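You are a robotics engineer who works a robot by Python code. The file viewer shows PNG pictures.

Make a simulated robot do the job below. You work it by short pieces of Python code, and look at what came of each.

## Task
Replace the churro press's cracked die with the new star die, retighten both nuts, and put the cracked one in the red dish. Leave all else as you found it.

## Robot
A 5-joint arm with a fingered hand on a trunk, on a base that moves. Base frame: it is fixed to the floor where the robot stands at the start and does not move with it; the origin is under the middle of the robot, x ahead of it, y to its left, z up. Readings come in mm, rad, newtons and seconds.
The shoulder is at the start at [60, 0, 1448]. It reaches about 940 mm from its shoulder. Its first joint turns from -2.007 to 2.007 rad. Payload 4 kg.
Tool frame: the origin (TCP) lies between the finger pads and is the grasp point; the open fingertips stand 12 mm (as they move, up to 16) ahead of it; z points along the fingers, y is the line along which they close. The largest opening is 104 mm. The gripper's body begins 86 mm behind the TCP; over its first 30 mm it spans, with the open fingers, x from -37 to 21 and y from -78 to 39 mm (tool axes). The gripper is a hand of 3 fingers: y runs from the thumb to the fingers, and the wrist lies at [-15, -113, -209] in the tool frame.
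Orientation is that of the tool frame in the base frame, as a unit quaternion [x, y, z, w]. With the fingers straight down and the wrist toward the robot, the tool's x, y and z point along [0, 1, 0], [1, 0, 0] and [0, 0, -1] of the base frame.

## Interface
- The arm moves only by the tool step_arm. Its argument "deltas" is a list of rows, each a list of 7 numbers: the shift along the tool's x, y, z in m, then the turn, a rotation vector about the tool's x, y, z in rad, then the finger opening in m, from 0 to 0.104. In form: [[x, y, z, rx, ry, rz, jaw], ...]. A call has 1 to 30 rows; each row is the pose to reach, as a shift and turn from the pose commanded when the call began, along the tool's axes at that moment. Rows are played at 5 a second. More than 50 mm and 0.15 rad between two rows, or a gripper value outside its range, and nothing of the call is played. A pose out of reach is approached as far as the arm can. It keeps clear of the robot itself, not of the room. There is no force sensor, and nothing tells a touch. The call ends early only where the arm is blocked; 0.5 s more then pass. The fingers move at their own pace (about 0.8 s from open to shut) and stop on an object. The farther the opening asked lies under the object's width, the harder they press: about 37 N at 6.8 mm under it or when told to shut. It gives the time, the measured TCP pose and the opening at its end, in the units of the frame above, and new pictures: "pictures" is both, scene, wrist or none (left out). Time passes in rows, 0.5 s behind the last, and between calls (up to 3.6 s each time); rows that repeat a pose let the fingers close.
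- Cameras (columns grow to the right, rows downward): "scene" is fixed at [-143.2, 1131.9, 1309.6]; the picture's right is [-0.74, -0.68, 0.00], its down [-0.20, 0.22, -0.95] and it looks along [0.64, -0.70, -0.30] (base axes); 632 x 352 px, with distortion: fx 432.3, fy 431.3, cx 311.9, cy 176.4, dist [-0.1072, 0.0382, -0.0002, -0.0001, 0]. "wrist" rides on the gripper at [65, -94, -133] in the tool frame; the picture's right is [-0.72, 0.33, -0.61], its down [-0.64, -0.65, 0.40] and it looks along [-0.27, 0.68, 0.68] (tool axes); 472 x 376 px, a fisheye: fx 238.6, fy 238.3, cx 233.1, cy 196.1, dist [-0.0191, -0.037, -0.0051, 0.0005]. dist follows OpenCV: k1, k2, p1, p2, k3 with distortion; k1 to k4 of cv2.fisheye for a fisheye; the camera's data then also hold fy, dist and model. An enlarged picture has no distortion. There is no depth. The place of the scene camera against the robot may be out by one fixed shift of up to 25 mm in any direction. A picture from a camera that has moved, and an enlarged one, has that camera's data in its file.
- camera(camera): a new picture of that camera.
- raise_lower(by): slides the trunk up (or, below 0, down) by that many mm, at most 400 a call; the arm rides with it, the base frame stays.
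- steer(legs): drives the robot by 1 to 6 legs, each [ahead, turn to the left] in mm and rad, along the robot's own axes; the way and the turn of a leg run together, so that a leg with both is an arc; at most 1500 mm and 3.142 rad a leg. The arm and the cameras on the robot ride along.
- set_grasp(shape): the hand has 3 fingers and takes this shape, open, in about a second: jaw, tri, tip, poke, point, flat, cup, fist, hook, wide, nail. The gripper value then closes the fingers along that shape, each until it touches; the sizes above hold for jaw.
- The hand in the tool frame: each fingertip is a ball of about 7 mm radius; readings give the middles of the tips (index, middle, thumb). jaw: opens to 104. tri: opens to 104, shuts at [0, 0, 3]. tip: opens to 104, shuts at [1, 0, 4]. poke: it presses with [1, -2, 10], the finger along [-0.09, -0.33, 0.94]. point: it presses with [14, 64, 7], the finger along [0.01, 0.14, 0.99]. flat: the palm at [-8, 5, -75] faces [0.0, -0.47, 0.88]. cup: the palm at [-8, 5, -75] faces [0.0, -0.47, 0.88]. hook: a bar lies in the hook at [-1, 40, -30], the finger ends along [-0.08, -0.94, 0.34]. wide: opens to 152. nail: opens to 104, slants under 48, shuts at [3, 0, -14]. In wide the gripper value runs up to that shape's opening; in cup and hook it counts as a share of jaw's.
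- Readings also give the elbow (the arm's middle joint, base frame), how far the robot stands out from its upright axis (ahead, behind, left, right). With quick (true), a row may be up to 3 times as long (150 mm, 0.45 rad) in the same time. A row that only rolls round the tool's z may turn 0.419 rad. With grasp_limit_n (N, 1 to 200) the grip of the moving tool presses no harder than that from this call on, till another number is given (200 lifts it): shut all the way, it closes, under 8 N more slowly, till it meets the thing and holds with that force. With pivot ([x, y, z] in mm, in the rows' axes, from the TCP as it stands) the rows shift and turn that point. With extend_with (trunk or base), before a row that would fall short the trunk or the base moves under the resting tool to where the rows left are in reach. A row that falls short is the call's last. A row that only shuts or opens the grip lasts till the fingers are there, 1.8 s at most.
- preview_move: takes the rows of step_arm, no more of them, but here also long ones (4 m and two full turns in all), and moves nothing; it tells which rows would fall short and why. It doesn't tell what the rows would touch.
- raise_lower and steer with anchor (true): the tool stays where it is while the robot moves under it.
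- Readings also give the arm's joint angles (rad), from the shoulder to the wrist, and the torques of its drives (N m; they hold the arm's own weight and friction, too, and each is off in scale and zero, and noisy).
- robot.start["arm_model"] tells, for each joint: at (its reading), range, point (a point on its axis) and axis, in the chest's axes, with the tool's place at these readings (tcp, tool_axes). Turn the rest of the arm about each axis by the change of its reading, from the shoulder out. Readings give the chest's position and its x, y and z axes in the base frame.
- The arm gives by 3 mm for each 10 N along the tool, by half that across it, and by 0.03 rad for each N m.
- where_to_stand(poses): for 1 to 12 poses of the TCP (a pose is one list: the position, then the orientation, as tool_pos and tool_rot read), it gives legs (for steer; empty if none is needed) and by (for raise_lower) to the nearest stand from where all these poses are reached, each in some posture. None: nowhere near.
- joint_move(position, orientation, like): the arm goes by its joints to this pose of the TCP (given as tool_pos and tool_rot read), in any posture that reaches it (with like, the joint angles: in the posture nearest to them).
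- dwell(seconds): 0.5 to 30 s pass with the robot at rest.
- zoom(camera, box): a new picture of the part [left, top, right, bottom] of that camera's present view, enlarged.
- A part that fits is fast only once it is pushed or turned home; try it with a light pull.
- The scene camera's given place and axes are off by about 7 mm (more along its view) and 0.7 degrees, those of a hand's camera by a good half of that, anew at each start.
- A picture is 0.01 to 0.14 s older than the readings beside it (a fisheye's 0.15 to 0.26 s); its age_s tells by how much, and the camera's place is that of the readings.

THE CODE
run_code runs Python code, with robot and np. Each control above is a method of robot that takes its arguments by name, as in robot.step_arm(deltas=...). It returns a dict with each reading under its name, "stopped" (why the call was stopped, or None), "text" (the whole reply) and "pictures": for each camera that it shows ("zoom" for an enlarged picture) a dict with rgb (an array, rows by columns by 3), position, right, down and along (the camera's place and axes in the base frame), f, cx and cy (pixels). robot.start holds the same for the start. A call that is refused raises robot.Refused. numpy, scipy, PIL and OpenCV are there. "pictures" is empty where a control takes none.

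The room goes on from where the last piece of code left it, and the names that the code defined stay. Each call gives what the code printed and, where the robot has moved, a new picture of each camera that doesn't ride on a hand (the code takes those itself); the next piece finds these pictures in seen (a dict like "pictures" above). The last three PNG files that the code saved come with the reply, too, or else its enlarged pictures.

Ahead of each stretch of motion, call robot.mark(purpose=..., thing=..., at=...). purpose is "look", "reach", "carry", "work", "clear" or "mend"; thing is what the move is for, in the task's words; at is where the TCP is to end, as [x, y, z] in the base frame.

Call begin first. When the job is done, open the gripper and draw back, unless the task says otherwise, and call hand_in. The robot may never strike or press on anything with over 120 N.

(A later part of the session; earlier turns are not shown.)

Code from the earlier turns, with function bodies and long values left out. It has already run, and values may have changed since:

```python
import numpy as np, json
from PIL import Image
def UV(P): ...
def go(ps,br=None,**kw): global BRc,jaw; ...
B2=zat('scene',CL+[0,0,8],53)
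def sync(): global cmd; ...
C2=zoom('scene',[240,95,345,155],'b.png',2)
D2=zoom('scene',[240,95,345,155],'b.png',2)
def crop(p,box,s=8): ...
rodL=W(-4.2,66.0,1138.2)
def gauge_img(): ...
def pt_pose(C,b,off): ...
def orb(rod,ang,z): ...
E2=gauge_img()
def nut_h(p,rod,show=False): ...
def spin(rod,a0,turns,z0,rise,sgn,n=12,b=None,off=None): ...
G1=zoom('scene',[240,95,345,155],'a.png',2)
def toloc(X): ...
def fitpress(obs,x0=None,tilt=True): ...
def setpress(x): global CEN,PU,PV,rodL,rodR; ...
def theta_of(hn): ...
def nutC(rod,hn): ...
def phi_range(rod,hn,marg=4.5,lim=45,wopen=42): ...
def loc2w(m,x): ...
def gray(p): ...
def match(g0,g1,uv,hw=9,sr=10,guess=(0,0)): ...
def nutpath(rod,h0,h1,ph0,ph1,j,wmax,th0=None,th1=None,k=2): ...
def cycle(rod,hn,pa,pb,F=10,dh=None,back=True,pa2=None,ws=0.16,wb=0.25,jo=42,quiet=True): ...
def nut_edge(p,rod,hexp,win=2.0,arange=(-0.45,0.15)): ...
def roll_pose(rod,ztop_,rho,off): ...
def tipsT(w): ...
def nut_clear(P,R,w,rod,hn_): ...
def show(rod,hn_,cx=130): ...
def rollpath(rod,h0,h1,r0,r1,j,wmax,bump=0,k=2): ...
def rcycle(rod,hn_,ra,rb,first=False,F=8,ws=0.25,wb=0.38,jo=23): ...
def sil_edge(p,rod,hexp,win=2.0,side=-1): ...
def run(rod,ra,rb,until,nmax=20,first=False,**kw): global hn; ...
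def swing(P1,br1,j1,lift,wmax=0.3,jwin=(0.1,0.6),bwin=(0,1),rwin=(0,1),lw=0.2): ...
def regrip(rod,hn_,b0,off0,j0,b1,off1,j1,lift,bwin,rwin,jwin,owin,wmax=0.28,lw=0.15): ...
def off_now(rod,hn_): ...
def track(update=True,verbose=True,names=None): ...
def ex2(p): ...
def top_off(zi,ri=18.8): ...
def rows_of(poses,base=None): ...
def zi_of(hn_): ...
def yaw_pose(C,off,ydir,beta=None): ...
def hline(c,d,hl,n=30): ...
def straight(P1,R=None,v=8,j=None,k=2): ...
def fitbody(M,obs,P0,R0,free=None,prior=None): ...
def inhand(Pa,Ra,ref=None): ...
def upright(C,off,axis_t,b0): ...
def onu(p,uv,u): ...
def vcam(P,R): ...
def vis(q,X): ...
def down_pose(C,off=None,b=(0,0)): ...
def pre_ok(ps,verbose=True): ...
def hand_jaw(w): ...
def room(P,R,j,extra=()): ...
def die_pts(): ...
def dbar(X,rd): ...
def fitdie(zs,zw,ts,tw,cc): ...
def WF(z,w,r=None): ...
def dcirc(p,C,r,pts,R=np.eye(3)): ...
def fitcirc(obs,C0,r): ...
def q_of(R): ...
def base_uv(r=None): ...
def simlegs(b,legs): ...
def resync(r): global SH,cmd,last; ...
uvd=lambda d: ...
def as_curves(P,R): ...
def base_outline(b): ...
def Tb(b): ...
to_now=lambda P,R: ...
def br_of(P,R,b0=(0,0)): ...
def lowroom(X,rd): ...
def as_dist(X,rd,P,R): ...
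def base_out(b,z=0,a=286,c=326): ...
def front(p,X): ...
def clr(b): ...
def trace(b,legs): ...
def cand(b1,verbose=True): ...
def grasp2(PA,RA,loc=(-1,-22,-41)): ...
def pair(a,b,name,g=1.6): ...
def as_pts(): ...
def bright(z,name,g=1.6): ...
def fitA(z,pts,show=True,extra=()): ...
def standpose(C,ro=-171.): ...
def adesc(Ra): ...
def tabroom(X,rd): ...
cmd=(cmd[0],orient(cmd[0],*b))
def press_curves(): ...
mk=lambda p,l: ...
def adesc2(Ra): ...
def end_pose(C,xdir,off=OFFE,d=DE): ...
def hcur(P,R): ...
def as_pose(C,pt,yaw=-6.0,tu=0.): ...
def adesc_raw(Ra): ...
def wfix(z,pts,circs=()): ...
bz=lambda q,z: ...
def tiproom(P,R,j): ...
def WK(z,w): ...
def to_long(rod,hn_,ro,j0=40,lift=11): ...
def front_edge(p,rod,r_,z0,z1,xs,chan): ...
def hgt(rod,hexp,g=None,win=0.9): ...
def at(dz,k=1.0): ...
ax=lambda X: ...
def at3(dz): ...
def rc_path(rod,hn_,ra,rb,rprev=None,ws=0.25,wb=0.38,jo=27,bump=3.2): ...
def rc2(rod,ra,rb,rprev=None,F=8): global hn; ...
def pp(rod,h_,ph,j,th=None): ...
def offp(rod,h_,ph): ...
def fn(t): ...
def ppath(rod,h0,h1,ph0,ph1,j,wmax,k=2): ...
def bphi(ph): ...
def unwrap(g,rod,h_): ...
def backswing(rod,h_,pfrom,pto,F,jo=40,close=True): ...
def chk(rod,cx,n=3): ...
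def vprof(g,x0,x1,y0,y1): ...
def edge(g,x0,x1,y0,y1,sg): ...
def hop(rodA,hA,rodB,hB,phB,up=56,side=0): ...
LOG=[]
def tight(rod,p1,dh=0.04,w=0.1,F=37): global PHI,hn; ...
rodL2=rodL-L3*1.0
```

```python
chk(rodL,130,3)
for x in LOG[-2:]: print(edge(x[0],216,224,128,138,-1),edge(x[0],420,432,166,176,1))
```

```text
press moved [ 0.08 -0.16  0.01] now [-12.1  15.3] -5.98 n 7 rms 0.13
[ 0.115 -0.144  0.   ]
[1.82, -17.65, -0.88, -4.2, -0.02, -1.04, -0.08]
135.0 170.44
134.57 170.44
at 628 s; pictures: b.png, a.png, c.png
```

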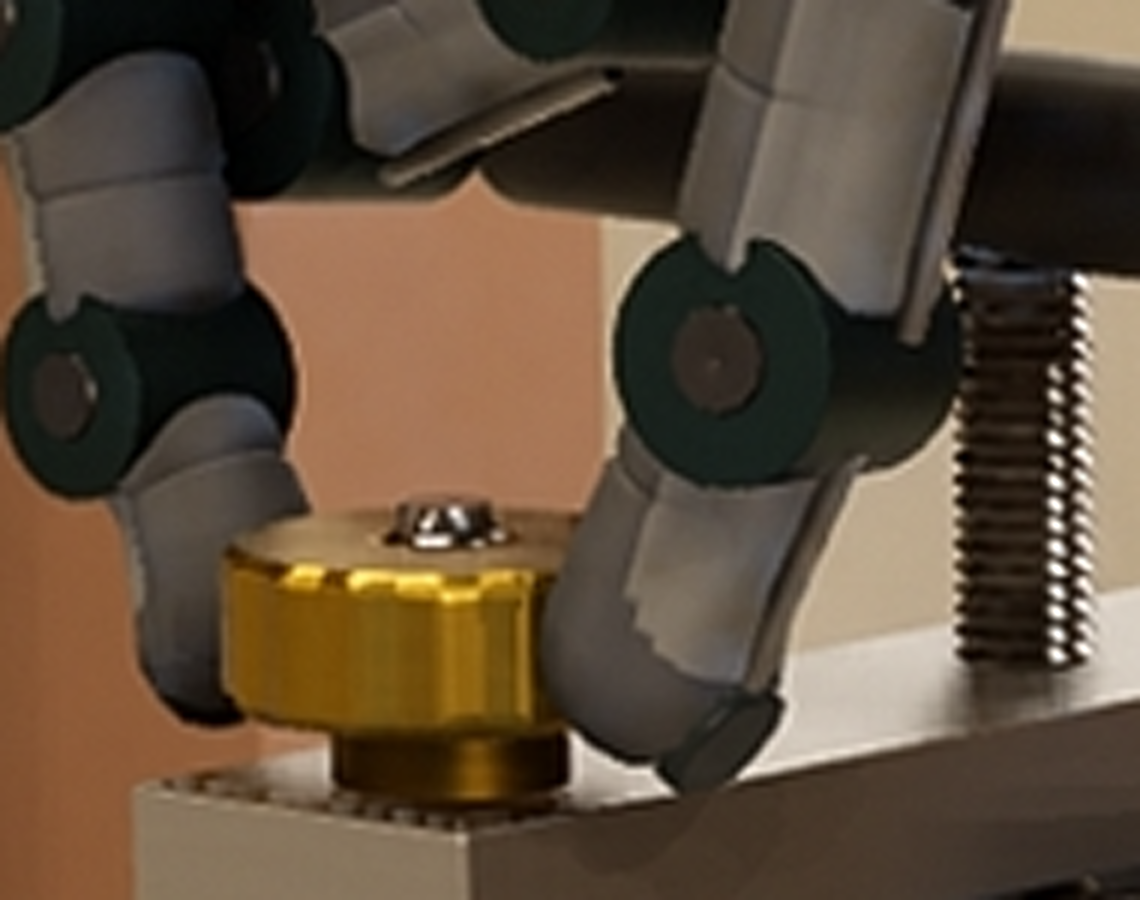

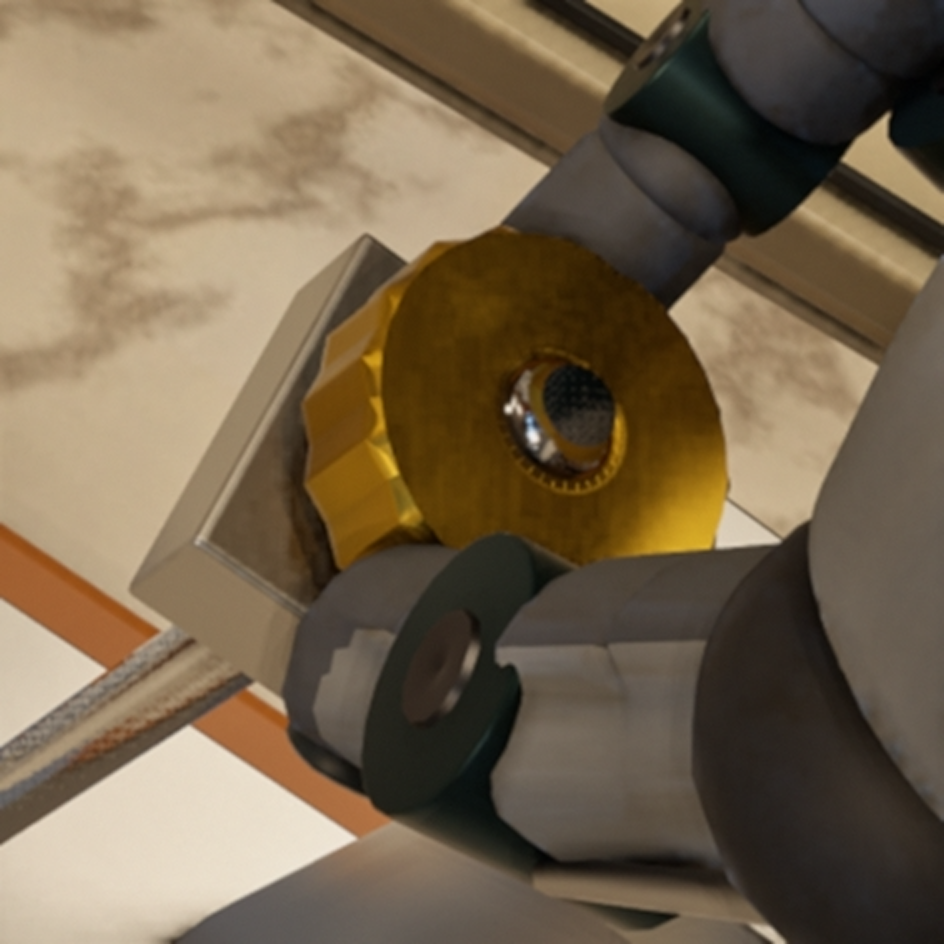

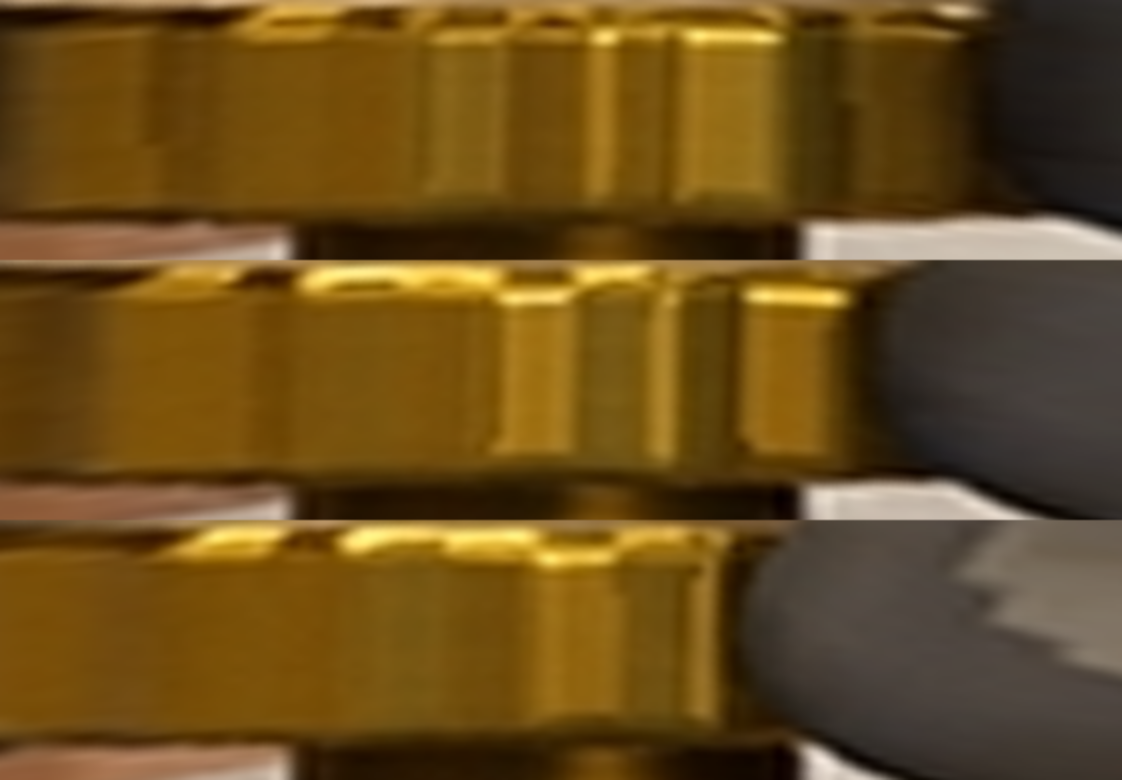

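```python
pics=[]
for k,v in list(globals().items()):
    if isinstance(v,dict) and 'rgb' in v and 'position' in v:
        pics.append((k,v))
    elif isinstance(v,(list,tuple)) and k not in('LOG','LOGR','pics','GR') and len(v) and len(v)<100:
        for i,x in enumerate(v):
            if isinstance(x,dict) and 'rgb' in x: pics.append((f'{k}[{i}]',x))
for k,v in pics:
    sc_cam=np.linalg.norm(np.array(v['position'])-[-143.2,1131.9,1309.6])<30
    print(k,'scene' if sc_cam else 'wrist',v['rgb'].shape[:2],round(v['f']),np.round(v['along'],3), '' if sc_cam else UV(np.array(v['position'])).round(0))
```

```text
5 [ 0.733 -0.03  -0.68 ] [-200.  127. 1341.]
A5 wrist (472, 472) 1153 [ 0.733 -0.03  -0.68 ] [-200.  127. 1341.]
A6 wrist (472, 472) 685 [ 0.733 -0.03  -0.68 ] [-200.  127. 1341.]
pw wrist (472, 472) 1365 [ 0.733 -0.03  -0.68 ] [-200.  127. 1341.]
B1 wrist (472, 472) 1240 [ 0.62  -0.147 -0.771] [ -74.  111. 1285.]
B2 scene (351, 632) 2531 [ 0.645 -0.703 -0.3  ] 
wB wrist (376, 472) 239 [ 0.62  -0.147 -0.771] [ -74.  111. 1285.]
C1 wrist (472, 472) 1242 [ 0.62  -0.14  -0.772] [ -74.  115. 1285.]
C2 scene (351, 632) 2502 [ 0.645 -0.703 -0.3  ] 
D1 wrist (472, 472) 1232 [ 0.871  0.321 -0.371] [-168.   79. 1193.]
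D2 scene (351, 632) 2502 [ 0.645 -0.703 -0.3  ] 
E1 wrist (472, 472) 1274 [ 0.892  0.014 -0.452] [-158.  115. 1234.]
E2 scene (351, 632) 2502 [ 0.645 -0.703 -0.3  ] 
F1 wrist (472, 472) 1276 [ 0.892  0.014 -0.452] [-160.  116. 1233.]
F2 scene (351, 632) 2502 [ 0.645 -0.703 -0.3  ] 
R1 scene (351, 632) 2252 [ 0.645 -0.703 -0.3  ] 
G1 scene (351, 632) 2502 [ 0.645 -0.703 -0.3  ] 
G2 scene (351, 632) 2516 [ 0.645 -0.703 -0.3  ] 
G3 wrist (472, 472) 375 [ 0.893  0.014 -0.45 ] [-159.  115. 1233.]
H1 wrist (472, 472) 270 [ 0.588 -0.656 -0.473] [-188.  508.  177.]
I1 wrist (472, 472) 1250 [ 0.573 -0.14  -0.808] [ -68.  117. 1290.]
I2 scene (351, 632) 2502 [ 0.645 -0.703 -0.3  ] 
I3 scene (351, 632) 2516 [ 0.645 -0.703 -0.3  ] 
g scene (351, 632) 2502 [ 0.645 -0.703 -0.3  ] 
J1 wrist (472, 472) 1242 [ 0.506 -0.159 -0.848] [ -56.  114. 1298.]
J wrist (472, 472) 1250 [ 0.819 -0.072 -0.57 ] [-138.   26. 1239.]
K1 wrist (472, 472) 1254 [ 0.729  0.099 -0.678] [-225.  190. 1067.]
K2 scene (351, 632) 2549 [ 0.645 -0.703 -0.3  ] 
M1 wrist (472, 472) 1218 [ 0.652 -0.211 -0.728] [-106.   -9. 1294.]
JL wrist (472, 472) 1248 [ 0.733 -0.043 -0.678] [-105.  129. 1270.]
JR wrist (472, 472) 1246 [ 0.705 -0.202 -0.679] [-104.   30. 1271.]
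K3 wrist (472, 472) 1258 [ 0.667 -0.304 -0.68 ] [-210.  -13. 1066.]
K4 scene (351, 632) 2549 [ 0.645 -0.703 -0.3  ] 
N1 scene (351, 632) 2502 [ 0.645 -0.703 -0.3  ] 
HC wrist (472, 472) 362 [ 0.713 -0.115 -0.691] [-232.   95. 1200.]
O1 wrist (472, 472) 708 [ 0.256  0.165 -0.953] [ -78.   49. 1391.]
O2 scene (351, 632) 1667 [ 0.645 -0.703 -0.3  ] 
Q1 wrist (472, 472) 650 [ 0.255  0.165 -0.953] [ -79.   29. 1318.]
Q2 scene (351, 632) 2495 [ 0.645 -0.703 -0.3  ] 
Q3 scene (351, 632) 1112 [ 0.645 -0.703 -0.3  ] 
Q4 wrist (472, 472) 652 [ 0.254  0.165 -0.953] [ -79.   29. 1364.]
Q5 scene (351, 632) 1413 [ 0.645 -0.703 -0.3  ] 
Q6 wrist (472, 472) 654 [ 0.251  0.164 -0.954] [ -80.   27. 1441.]
Q7 scene (351, 632) 2506 [ 0.645 -0.703 -0.3  ] 
Q8 scene (351, 632) 2538 [ 0.645 -0.703 -0.3  ] 
Q9 wrist (472, 472) 654 [ 0.251  0.164 -0.954] [ -80.   27. 1441.]
R2 scene (351, 632) 2249 [ 0.645 -0.703 -0.3  ] 
R3 wrist (472, 472) 649 [ 0.351  0.17  -0.921] [-227.  128. 1231.]
w3 wrist (376, 472) 239 [ 0.351  0.17  -0.921] [-227.  128. 1231.]
s3 scene (352, 632) 432 [ 0.645 -0.703 -0.3  ] 
z3 scene (351, 632) 1066 [ 0.645 -0.703 -0.3  ] 
z4 wrist (472, 472) 176 [ 0.351  0.17  -0.921] [-227.  128. 1231.]
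z5 wrist (472, 472) 169 [ 0.351  0.17  -0.921] [-227.  128. 1231.]
z6 scene (351, 632) 854 [ 0.645 -0.703 -0.3  ] 
w4 wrist (376, 472) 239 [-0.12  -0.033 -0.992] [-443.  284.  923.]
z7 wrist (472, 472) 1036 [-0.12  -0.033 -0.992] [-443.  284.  923.]
z8 wrist (472, 472) 226 [-0.12  -0.033 -0.992] [-443.  284.  923.]
T1 wrist (472, 472) 773 [ 0.727 -0.116 -0.677] [-106.   81. 1222.]
T2 scene (351, 632) 2549 [ 0.645 -0.703 -0.3  ] 
c_ wrist (472, 472) 646 [ 0.73  -0.061 -0.681] [-225.  738.  452.]
TB0 scene (351, 632) 1882 [ 0.645 -0.703 -0.3  ] 
TB1 scene (351, 632) 1882 [ 0.645 -0.703 -0.3  ] 
TB2 wrist (472, 472) 508 [ 0.726 -0.118 -0.678] [-106.   81. 1243.]
TB3 scene (351, 632) 2066 [ 0.645 -0.703 -0.3  ] 
TB4 wrist (472, 472) 523 [ 0.728 -0.076 -0.681] [-238.  102. 1147.]
w wrist (376, 472) 239 [ 0.704 -0.202 -0.68 ] [-104.   31. 1268.]
IMG_OLD_OPEN wrist (472, 472) 929 [ 0.748 -0.111 -0.654] [-111.   81. 1136.]
zd_w wrist (472, 472) 595 [ 0.748 -0.111 -0.654] [-111.   81. 1136.]
zd_s scene (351, 632) 4266 [ 0.645 -0.703 -0.3  ] 
zz scene (351, 632) 6378 [ 0.645 -0.703 -0.3  ] 
IMG_OLD_SHUT wrist (472, 472) 929 [ 0.748 -0.111 -0.654] [-110.   81. 1136.]
SC_OLD_SHUT scene (351, 632) 4549 [ 0.645 -0.703 -0.3  ] 
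W_TR wrist (376, 472) 239 [ 0.726 -0.095 -0.681] [-237.   91. 1252.]
REF2 scene (351, 632) 2516 [ 0.645 -0.703 -0.3  ] 
WA wrist (376, 472) 239 [ 0.732 -0.064 -0.678] [-222.  735. 1251.]
ZA wrist (472, 472) 636 [ 0.732 -0.064 -0.678] [-222.  735. 1251.]
ZA2 wrist (472, 472) 209 [ 0.732 -0.064 -0.678] [-222.  735. 1251.]
WB wrist (376, 472) 239 [ 0.733 -0.064 -0.678] [-223.  734.  851.]
ZB_ wrist (472, 472) 715 [ 0.733 -0.064 -0.678] [-223.  734.  851.]
WC_ wrist (376, 472) 239 [ 0.732 -0.063 -0.679] [-222.  735.  451.]
ZC wrist (472, 472) 646 [ 0.732 -0.063 -0.679] [-222.  735.  451.]
a_ wrist (472, 472) 636 [ 0.731 -0.062 -0.68 ] [-225.  737. 1251.]
pz wrist (472, 472) 176 [ 0.349  0.168 -0.922] [-230.  127. 1232.]
p2 wrist (376, 472) 239 [-0.634  0.718 -0.288] [-721.   35. 1028.]
p4 wrist (376, 472) 239 [-0.118 -0.036 -0.992] [-443.  282.  926.]
ZD_ wrist (472, 472) 509 [ 0.684 -0.268 -0.678] [-163.  747.  352.]
ZE wrist (472, 472) 490 [ 0.596 -0.64  -0.486] [-188.  522.  224.]
d_ wrist (472, 472) 509 [ 0.683 -0.266 -0.68 ] [-165.  750.  352.]
e_ wrist (472, 472) 497 [ 0.588 -0.654 -0.476] [-189.  512.  176.]
ZF wrist (472, 472) 491 [ 0.586 -0.654 -0.478] [-182.  503.  157.]
ZG wrist (472, 472) 491 [ 0.587 -0.655 -0.476] [-183.  502.  157.]
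H0 wrist (472, 472) 270 [ 0.587 -0.655 -0.476] [-183.  502.  157.]
H2_ wrist (472, 472) 270 [ 0.588 -0.656 -0.473] [-188.  508.  177.]
ZH_ wrist (472, 472) 497 [ 0.588 -0.656 -0.473] [-188.  508.  177.]
H3 wrist (472, 472) 270 [ 0.639 -0.603 -0.478] [-196.  559.  230.]
ZI wrist (472, 472) 488 [ 0.639 -0.603 -0.478] [-196.  559.  230.]
H4 wrist (472, 472) 270 [ 0.639 -0.603 -0.478] [-196.  559.  230.]
H5 wrist (472, 472) 270 [ 0.734  0.453 -0.506] [-168.  647.  305.]
ZJ wrist (472, 472) 472 [ 0.734  0.453 -0.506] [-168.  647.  305.]
H6 wrist (472, 472) 270 [ 0.735  0.453 -0.505] [-168.  647. 1203.]
H7 wrist (472, 472) 270 [ 0.288  0.815 -0.502] [-262.  326. 1204.]
ZK wrist (472, 472) 486 [ 0.289  0.814 -0.504] [-261.  327. 1203.]
ZKs scene (351, 632) 1054 [ 0.645 -0.703 -0.3  ] 
ZL wrist (472, 472) 485 [ 0.722  0.227 -0.654] [-297.   16. 1123.]
ZLs scene (351, 632) 1597 [ 0.645 -0.703 -0.3  ] 
ZMs scene (351, 632) 1582 [ 0.645 -0.703 -0.3  ] 
ZN wrist (472, 472) 479 [ 0.714  0.251 -0.654] [-291.   25. 1104.]
ZNs scene (351, 632) 2694 [ 0.645 -0.703 -0.3  ] 
ZO wrist (472, 472) 397 [ 0.706 -0.122 -0.697] [-232.  280. 1263.]
ZP_ wrist (472, 472) 547 [ 0.707 -0.123 -0.697] [-233.   95. 1261.]
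ZPs scene (351, 632) 2694 [ 0.645 -0.703 -0.3  ] 
ZQ wrist (472, 472) 590 [ 0.707 -0.123 -0.697] [-233.   95. 1261.]
ZR wrist (472, 472) 438 [ 0.711 -0.115 -0.693] [-232.   96. 1196.]
ZRs scene (351, 632) 3772 [ 0.645 -0.703 -0.3  ] 
ZSs scene (351, 632) 1583 [ 0.645 -0.703 -0.3  ] 
ZS2 scene (351, 632) 2698 [ 0.645 -0.703 -0.3  ] 
ZS wrist (472, 472) 542 [ 0.711 -0.115 -0.693] [-232.   96. 1196.]
HA wrist (472, 472) 362 [ 0.711 -0.115 -0.693] [-232.   96. 1196.]
HB_ wrist (472, 472) 362 [ 0.713 -0.115 -0.691] [-232.   95. 1200.]
ZTs scene (351, 632) 1583 [ 0.645 -0.703 -0.3  ] 
ZT2 scene (351, 632) 2694 [ 0.645 -0.703 -0.3  ] 
ZT3 scene (351, 632) 2694 [ 0.645 -0.703 -0.3  ] 
ZU wrist (472, 472) 635 [ 0.736 -0.123 -0.666] [-114.   85. 1392.]
ZUs scene (351, 632) 5174 [ 0.645 -0.703 -0.3  ] 
ZU2 scene (351, 632) 2690 [ 0.645 -0.703 -0.3  ] 
wq wrist (472, 472) 419 [ 0.736 -0.125 -0.665] [-118.   87. 1321.]
ZV wrist (472, 472) 419 [ 0.738 -0.124 -0.663] [-114.   85. 1321.]
ZVs scene (351, 632) 4156 [ 0.645 -0.703 -0.3  ] 
ZVs2 scene (351, 632) 4156 [ 0.645 -0.703 -0.3  ] 
ZW scene (351, 632) 3950 [ 0.645 -0.703 -0.3  ] 
zs2 scene (351, 632) 6378 [ 0.645 -0.703 -0.3  ] 
gN scene (351, 632) 2502 [ 0.645 -0.703 -0.3  ]
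at 628 s; pictures: none, as the robot has not moved
```

```python
print([k for k,v in pics if np.linalg.norm(np.array(v['position'])-[-143.2,1131.9,1309.6])<30 and v['f']>2000][:14])
ims=[B2,C2,D2,E2,G1,LOG[-1][0]]
Image.fromarray(np.vstack([np.hstack([crop(x,(130,100,270,200),4) for x in ims[i:i+3]]) for i in (0,3)])).save('b.png')
```

```text
['z2', 'zd', 'ze', 'zf', 'z', 'zg', 'zh', 'zs', 'zj', 'x[0]', 's_', 'zk', 'A2', 'B2']
at 628 s; pictures: b.png
```

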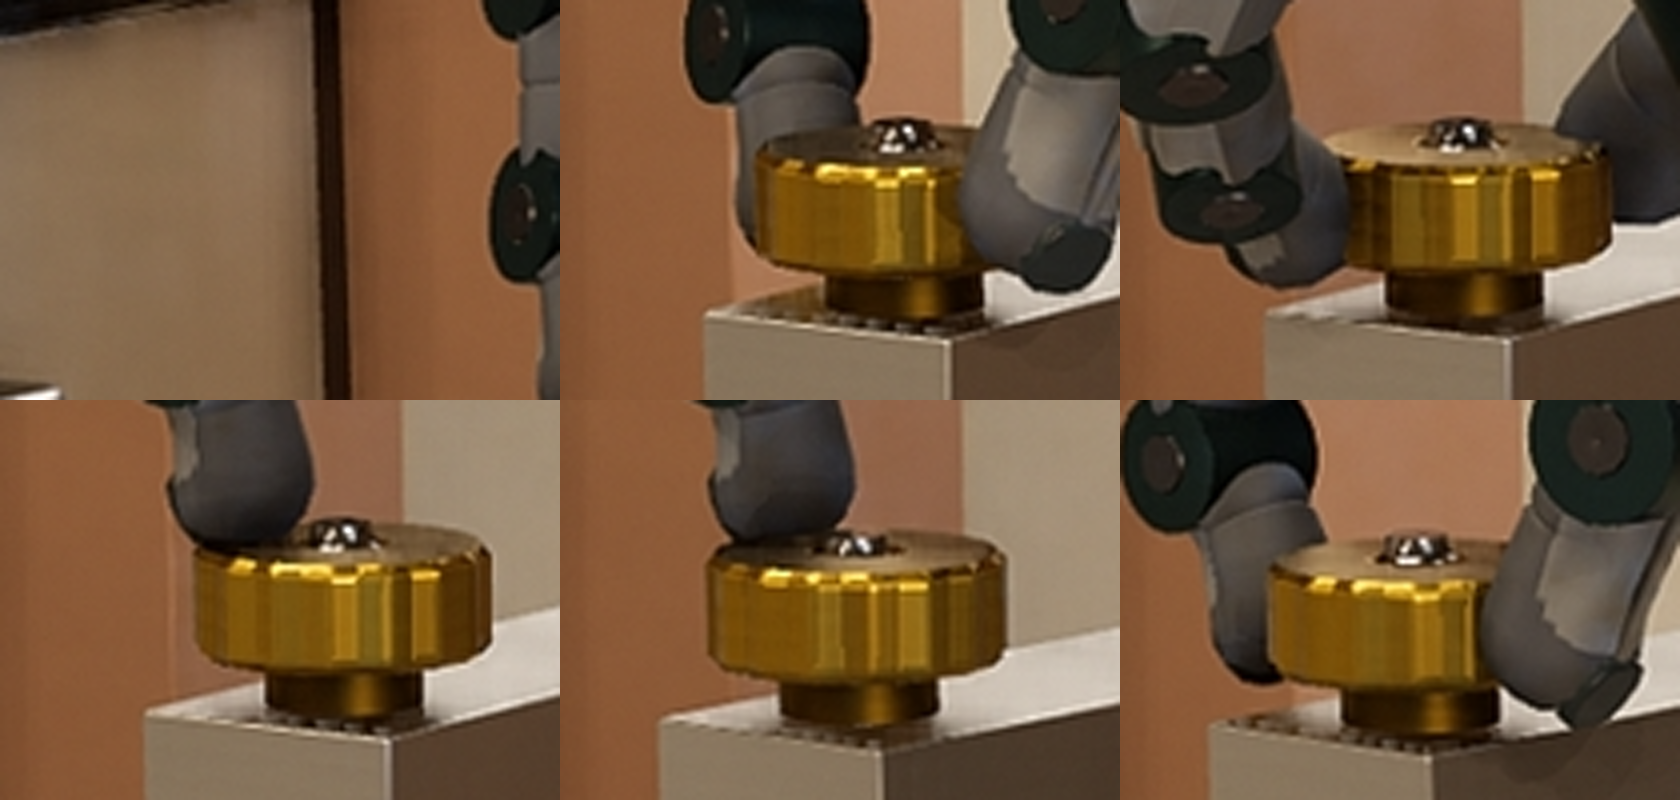

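```python
gl=LOG[-1][0]
a=crop(C2,(165,120,255,190),10);b_=crop(gl,(155,123,245,193),10)
Image.fromarray(np.hstack([a,b_])).save('b.png')
for nm,x,cx,cy in [('C2',C2,216,0),('D2',D2,216,0),('E2',E2,216,0),('G1',G1,204,3),('now',gl,205,3),('prev',LOG[-2][0],205,3),('prev2',LOG[-3][0],205,3),('L0',LOG[0][0],205,3)]:
    rt=edge(x,cx-4,cx+4,125+cy,133+cy,-1)
    nb=edge(x,cx-30,cx-22,162+cy,172+cy,1)
    nb2=edge(x,cx-10,cx+10,166+cy,174+cy,-1)
    print(nm,rt,nb,nb2,round(nb-rt,2),round(nb2-rt,2))
```

```text
C2 129.23 167.18 167.13 37.95 37.9
D2 129.12 166.78 166.45 37.66 37.33
E2 129.15 166.81 166.38 37.66 37.23
G1 132.19 168.97 170.67 36.78 38.48
now 132.03 171.12 170.87 39.09 38.84
prev 132.0 171.15 170.68 39.15 38.68
prev2 132.15 170.84 170.75 38.69 38.6
L0 134.35 168.97 169.26 34.62 34.91
at 628 s; pictures: b.png
```

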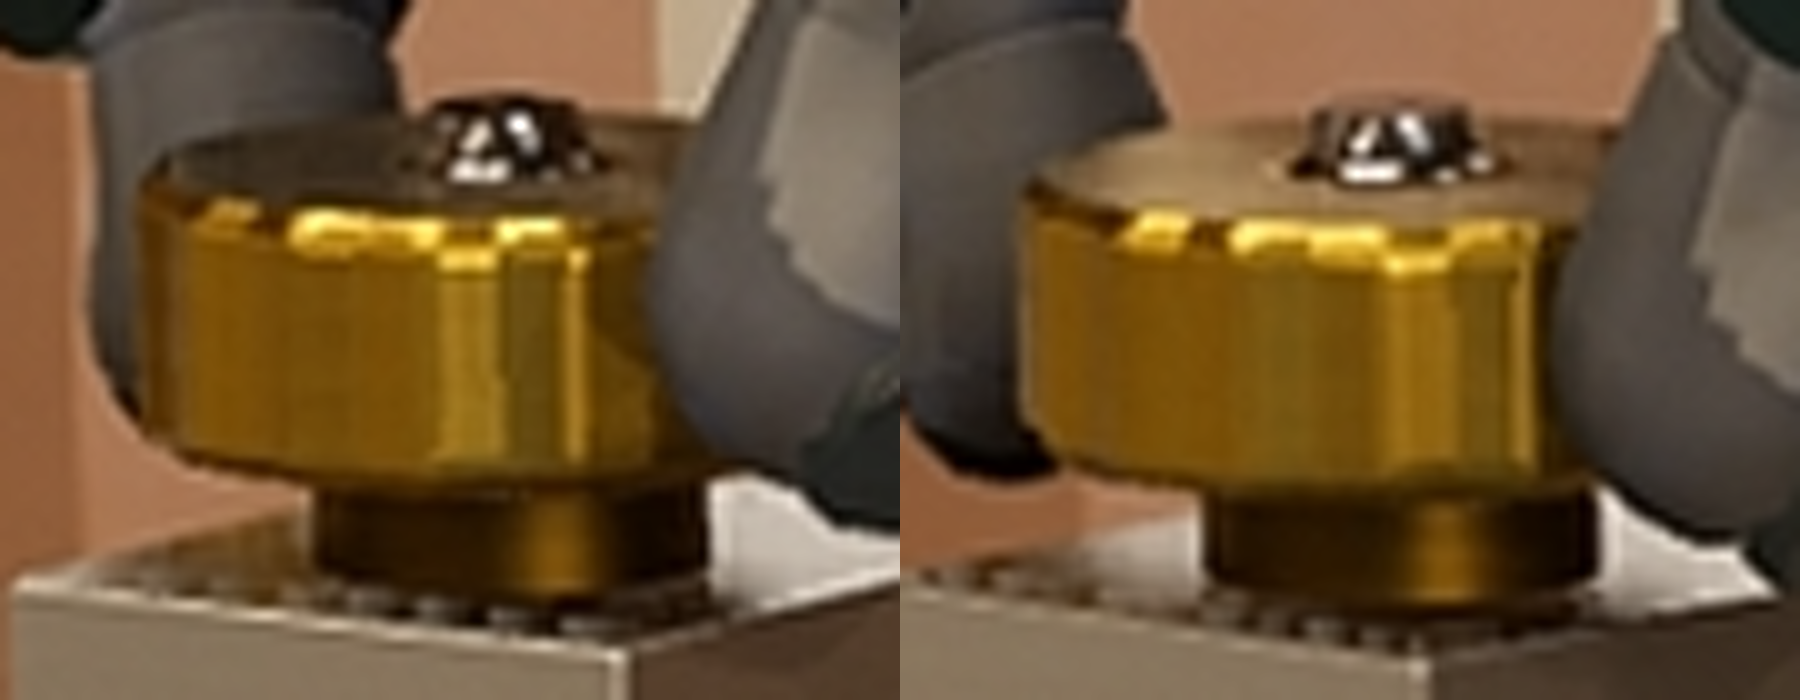

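```python
r=tight(rodL2,-21,dh=0.03,w=0.08,F=37)
```

```text
t 629.6 uvz [  -5.1   74.3 1132.8] err uvz [-0.2  1.9 -0.2] [ 0.003  0.001 -0.001] w 23.0 tq [  3.39 -16.46  -3.79  -1.    -0.02] tips [[0.9, 17.6, 4.6], [-8.5, -2.4, -58.7], [0.9, -19.3, 2.7]]
at 630 s; pictures: scene
```

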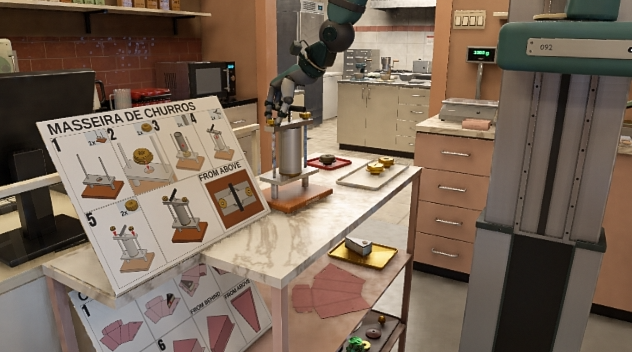

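```python
chk(rodL,130,3)
def hL(x): return edge(x,175,183,165,175,1),edge(x,195,215,169,177,-1),edge(x,420,432,166,176,1)
for x in LOG[-6:]: print(hL(x[0]))
```

```text
press moved [ 0.1  -0.23 -0.  ] now [-12.1  15.3] -5.99 n 7 rms 0.14
[ 0.144 -0.201 -0.   ]
[3.39, -16.46, -0.93, -3.79, -0.02, -1.0, -0.02]
(170.83, 172.17, 170.44)
(170.75, 170.39, 170.46)
(170.84, 170.75, 170.48)
(171.15, 170.68, 170.44)
(171.12, 170.87, 170.44)
(171.3, 171.28, 170.43)
at 630 s; pictures: b.png, a.png, c.png
```

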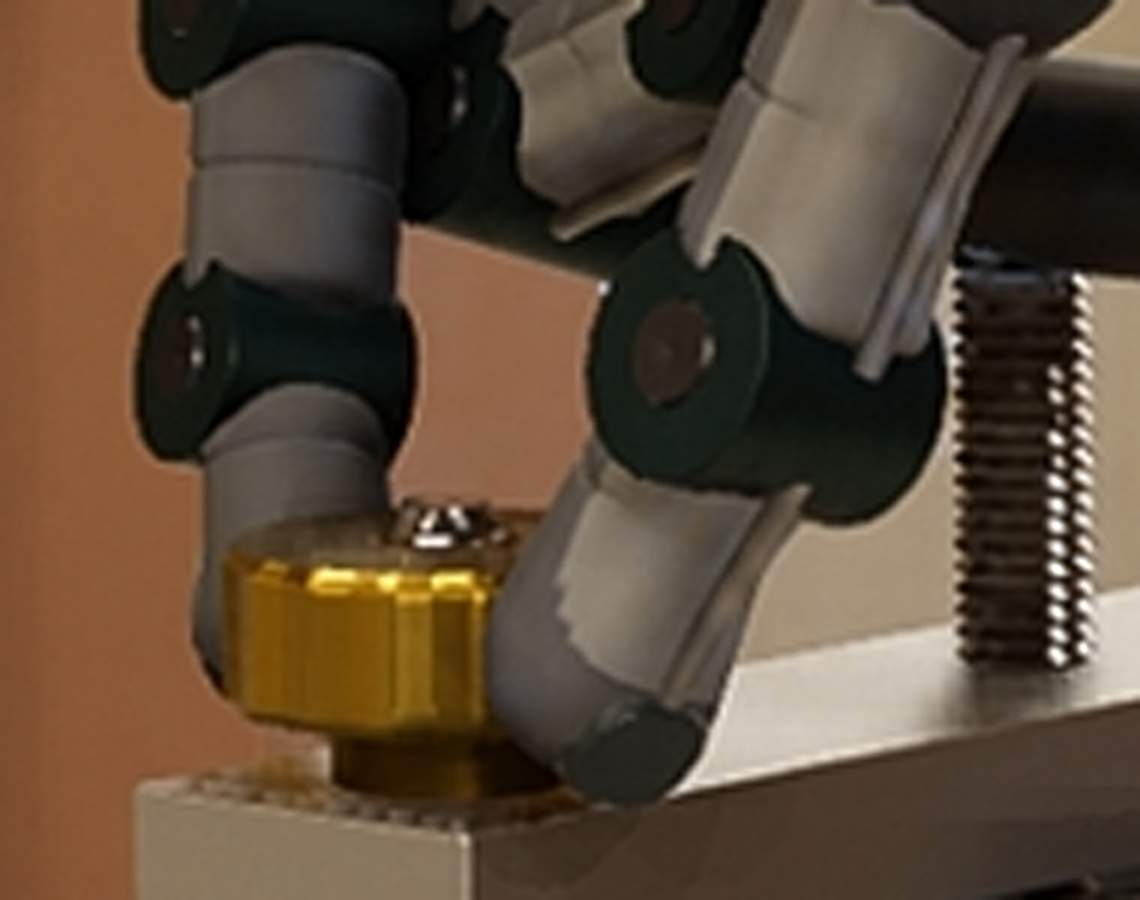

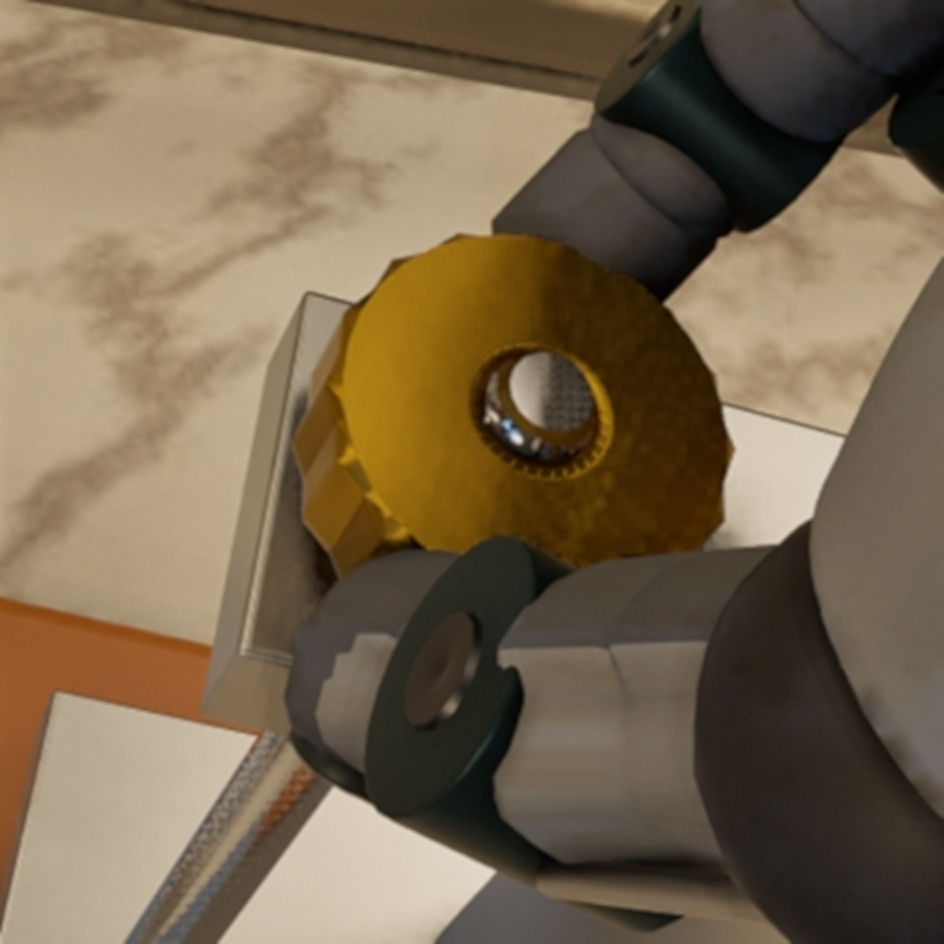

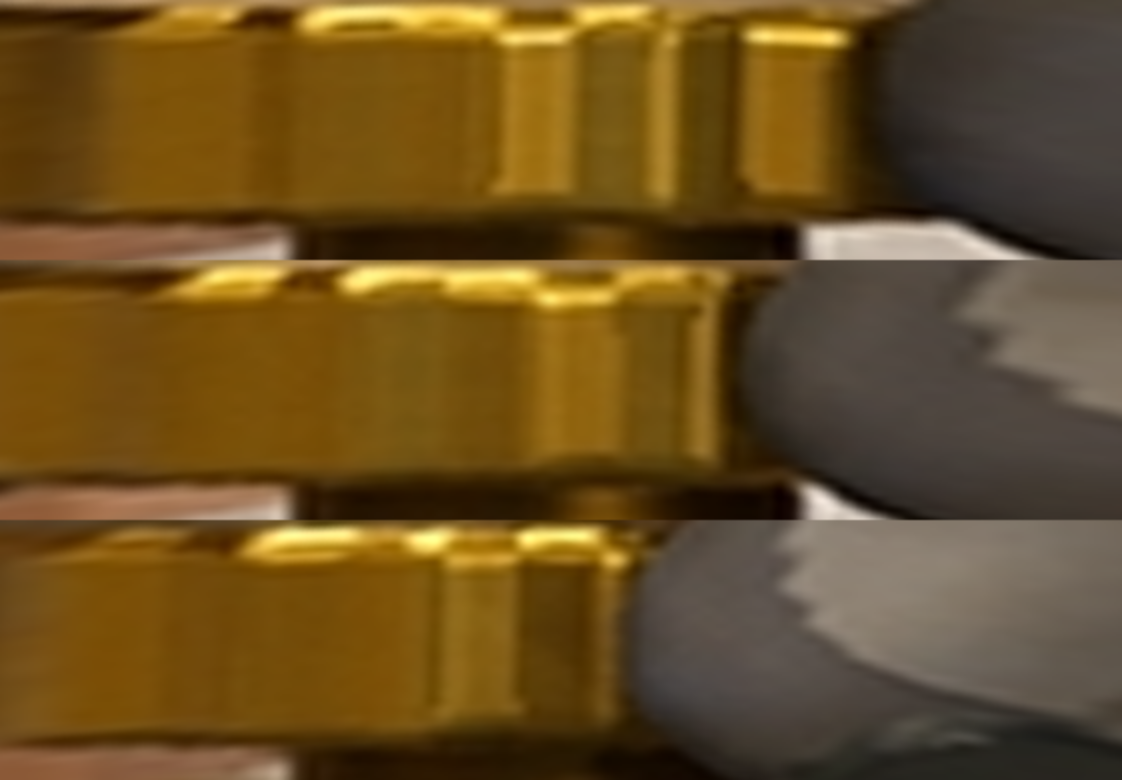

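```python
hn=-0.2
ps=[(cmd[0],cmd[1],40)]+ppath(rodL2,hn,hn,-21,30,40,0.2,k=3)+[pp(rodL2,hn,30,20)]
r=go(ps,bphi(30),quick=True,grasp_limit_n=14);PHI=30
```

```text
t 633.9 uvz [  -6.1   77.8 1133. ] err uvz [-0.2  1.2  0.3] [0.001 0.003 0.001] w 26.3 tq [  0.82 -17.27  -4.09  -1.32  -0.02] tips [[0.9, 18.5, 4.6], [-9.5, -4.3, -51.5], [0.7, -20.0, 2.4]]
at 634 s; pictures: scene
```

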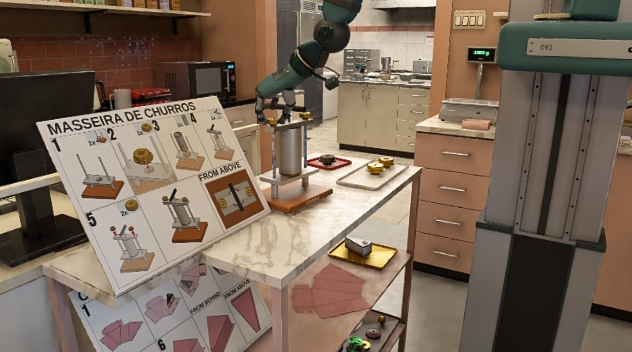

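```python
chk(rodL,130,2)
for x in LOG[-2:]: print(hL(x[0]))
```

```text
press moved [ 0.06 -0.12  0.  ] now [-12.1  15.4] -5.99 n 7 rms 0.16
[ 0.089 -0.106  0.   ]
[0.82, -17.27, -0.83, -4.09, -0.03, -1.32, -0.02]
(171.3, 171.28, 170.43)
(171.25, 170.94, 170.51)
at 634 s; pictures: b.png, a.png, c.png
```

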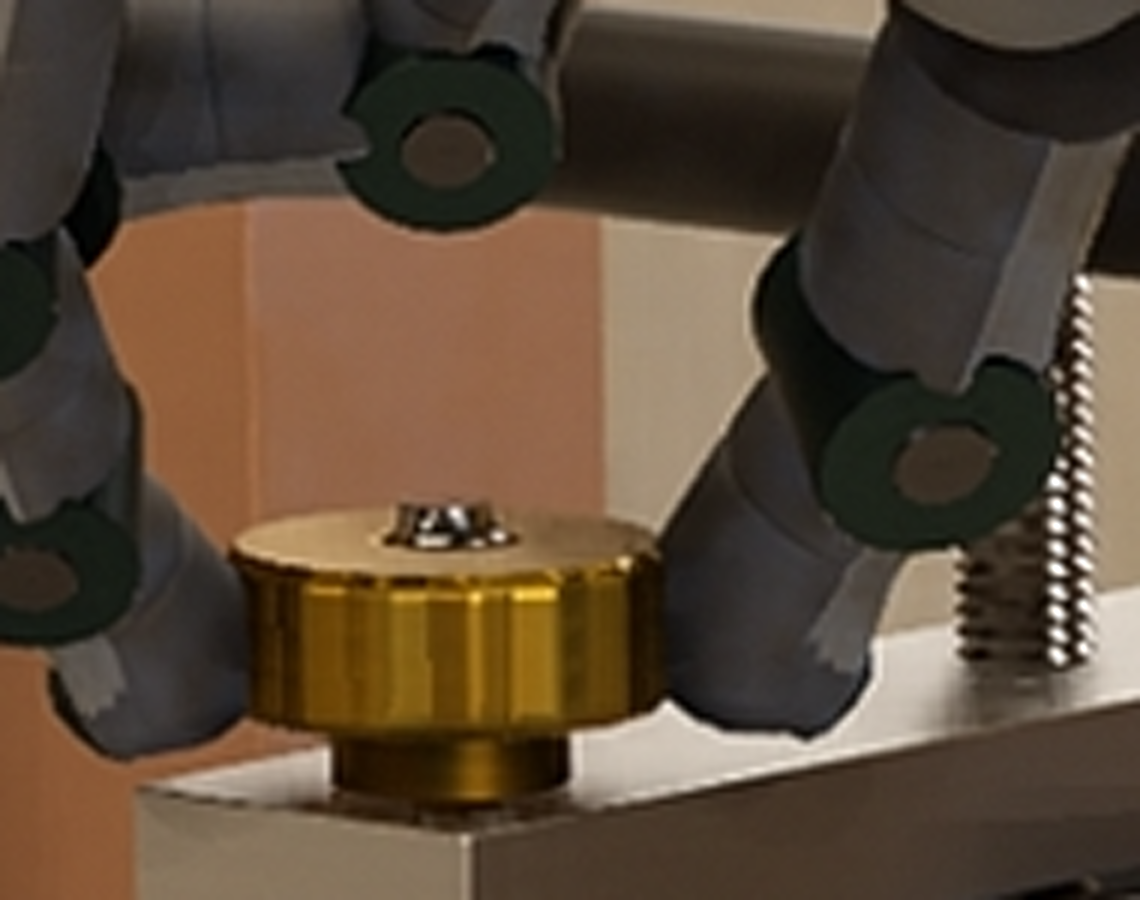

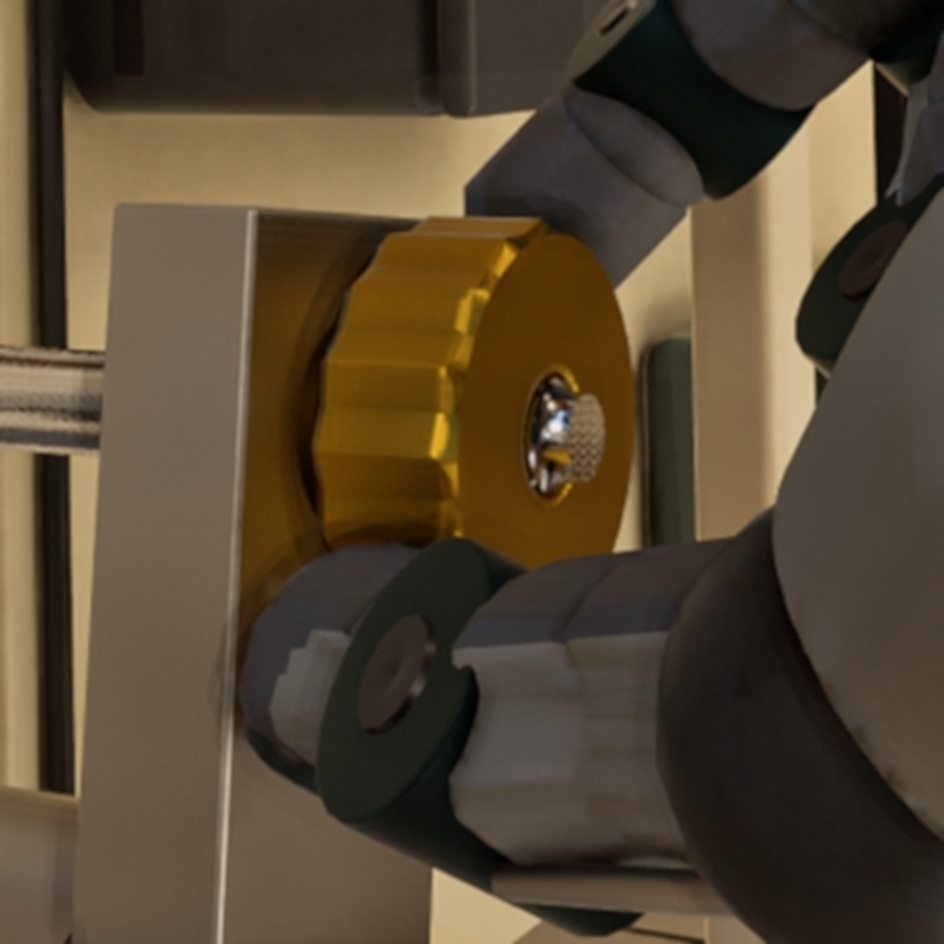

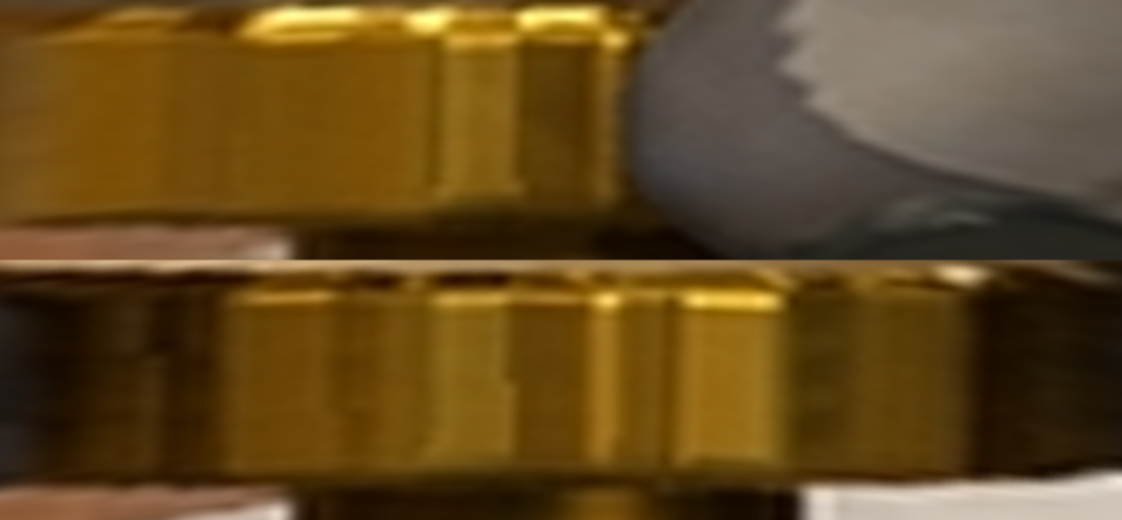

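```python
r=tight(rodL2,15,dh=0.02,w=0.1,F=14)
```

```text
t 635.2 uvz [  -4.9   77.1 1132.5] err uvz [-0.1  1.4 -0.5] [ 0.001  0.005 -0.001] w 26.9 tq [  1.26 -16.55  -4.47  -0.99  -0.04] tips [[-0.4, 17.9, 3.5], [-8.8, -2.6, -58.3], [-1.7, -19.4, 3.2]]
at 635 s; pictures: scene
```

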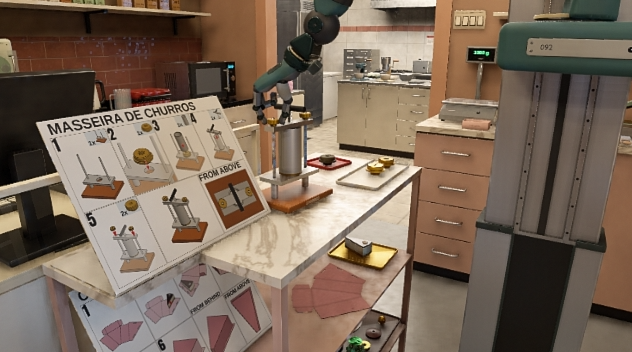

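```python
chk(rodL,130,2)
for x in LOG[-2:]: print(hL(x[0]))
```

```text
press moved [ 0.03 -0.08  0.02] now [-12.1  15.4] -5.97 n 7 rms 0.19
[ 0.048 -0.074  0.   ]
[1.26, -16.55, -0.89, -4.47, -0.06, -0.99, -0.04]
(171.25, 170.94, 170.51)
(171.25, 170.96, 170.48)
at 635 s; pictures: b.png, a.png, c.png
```

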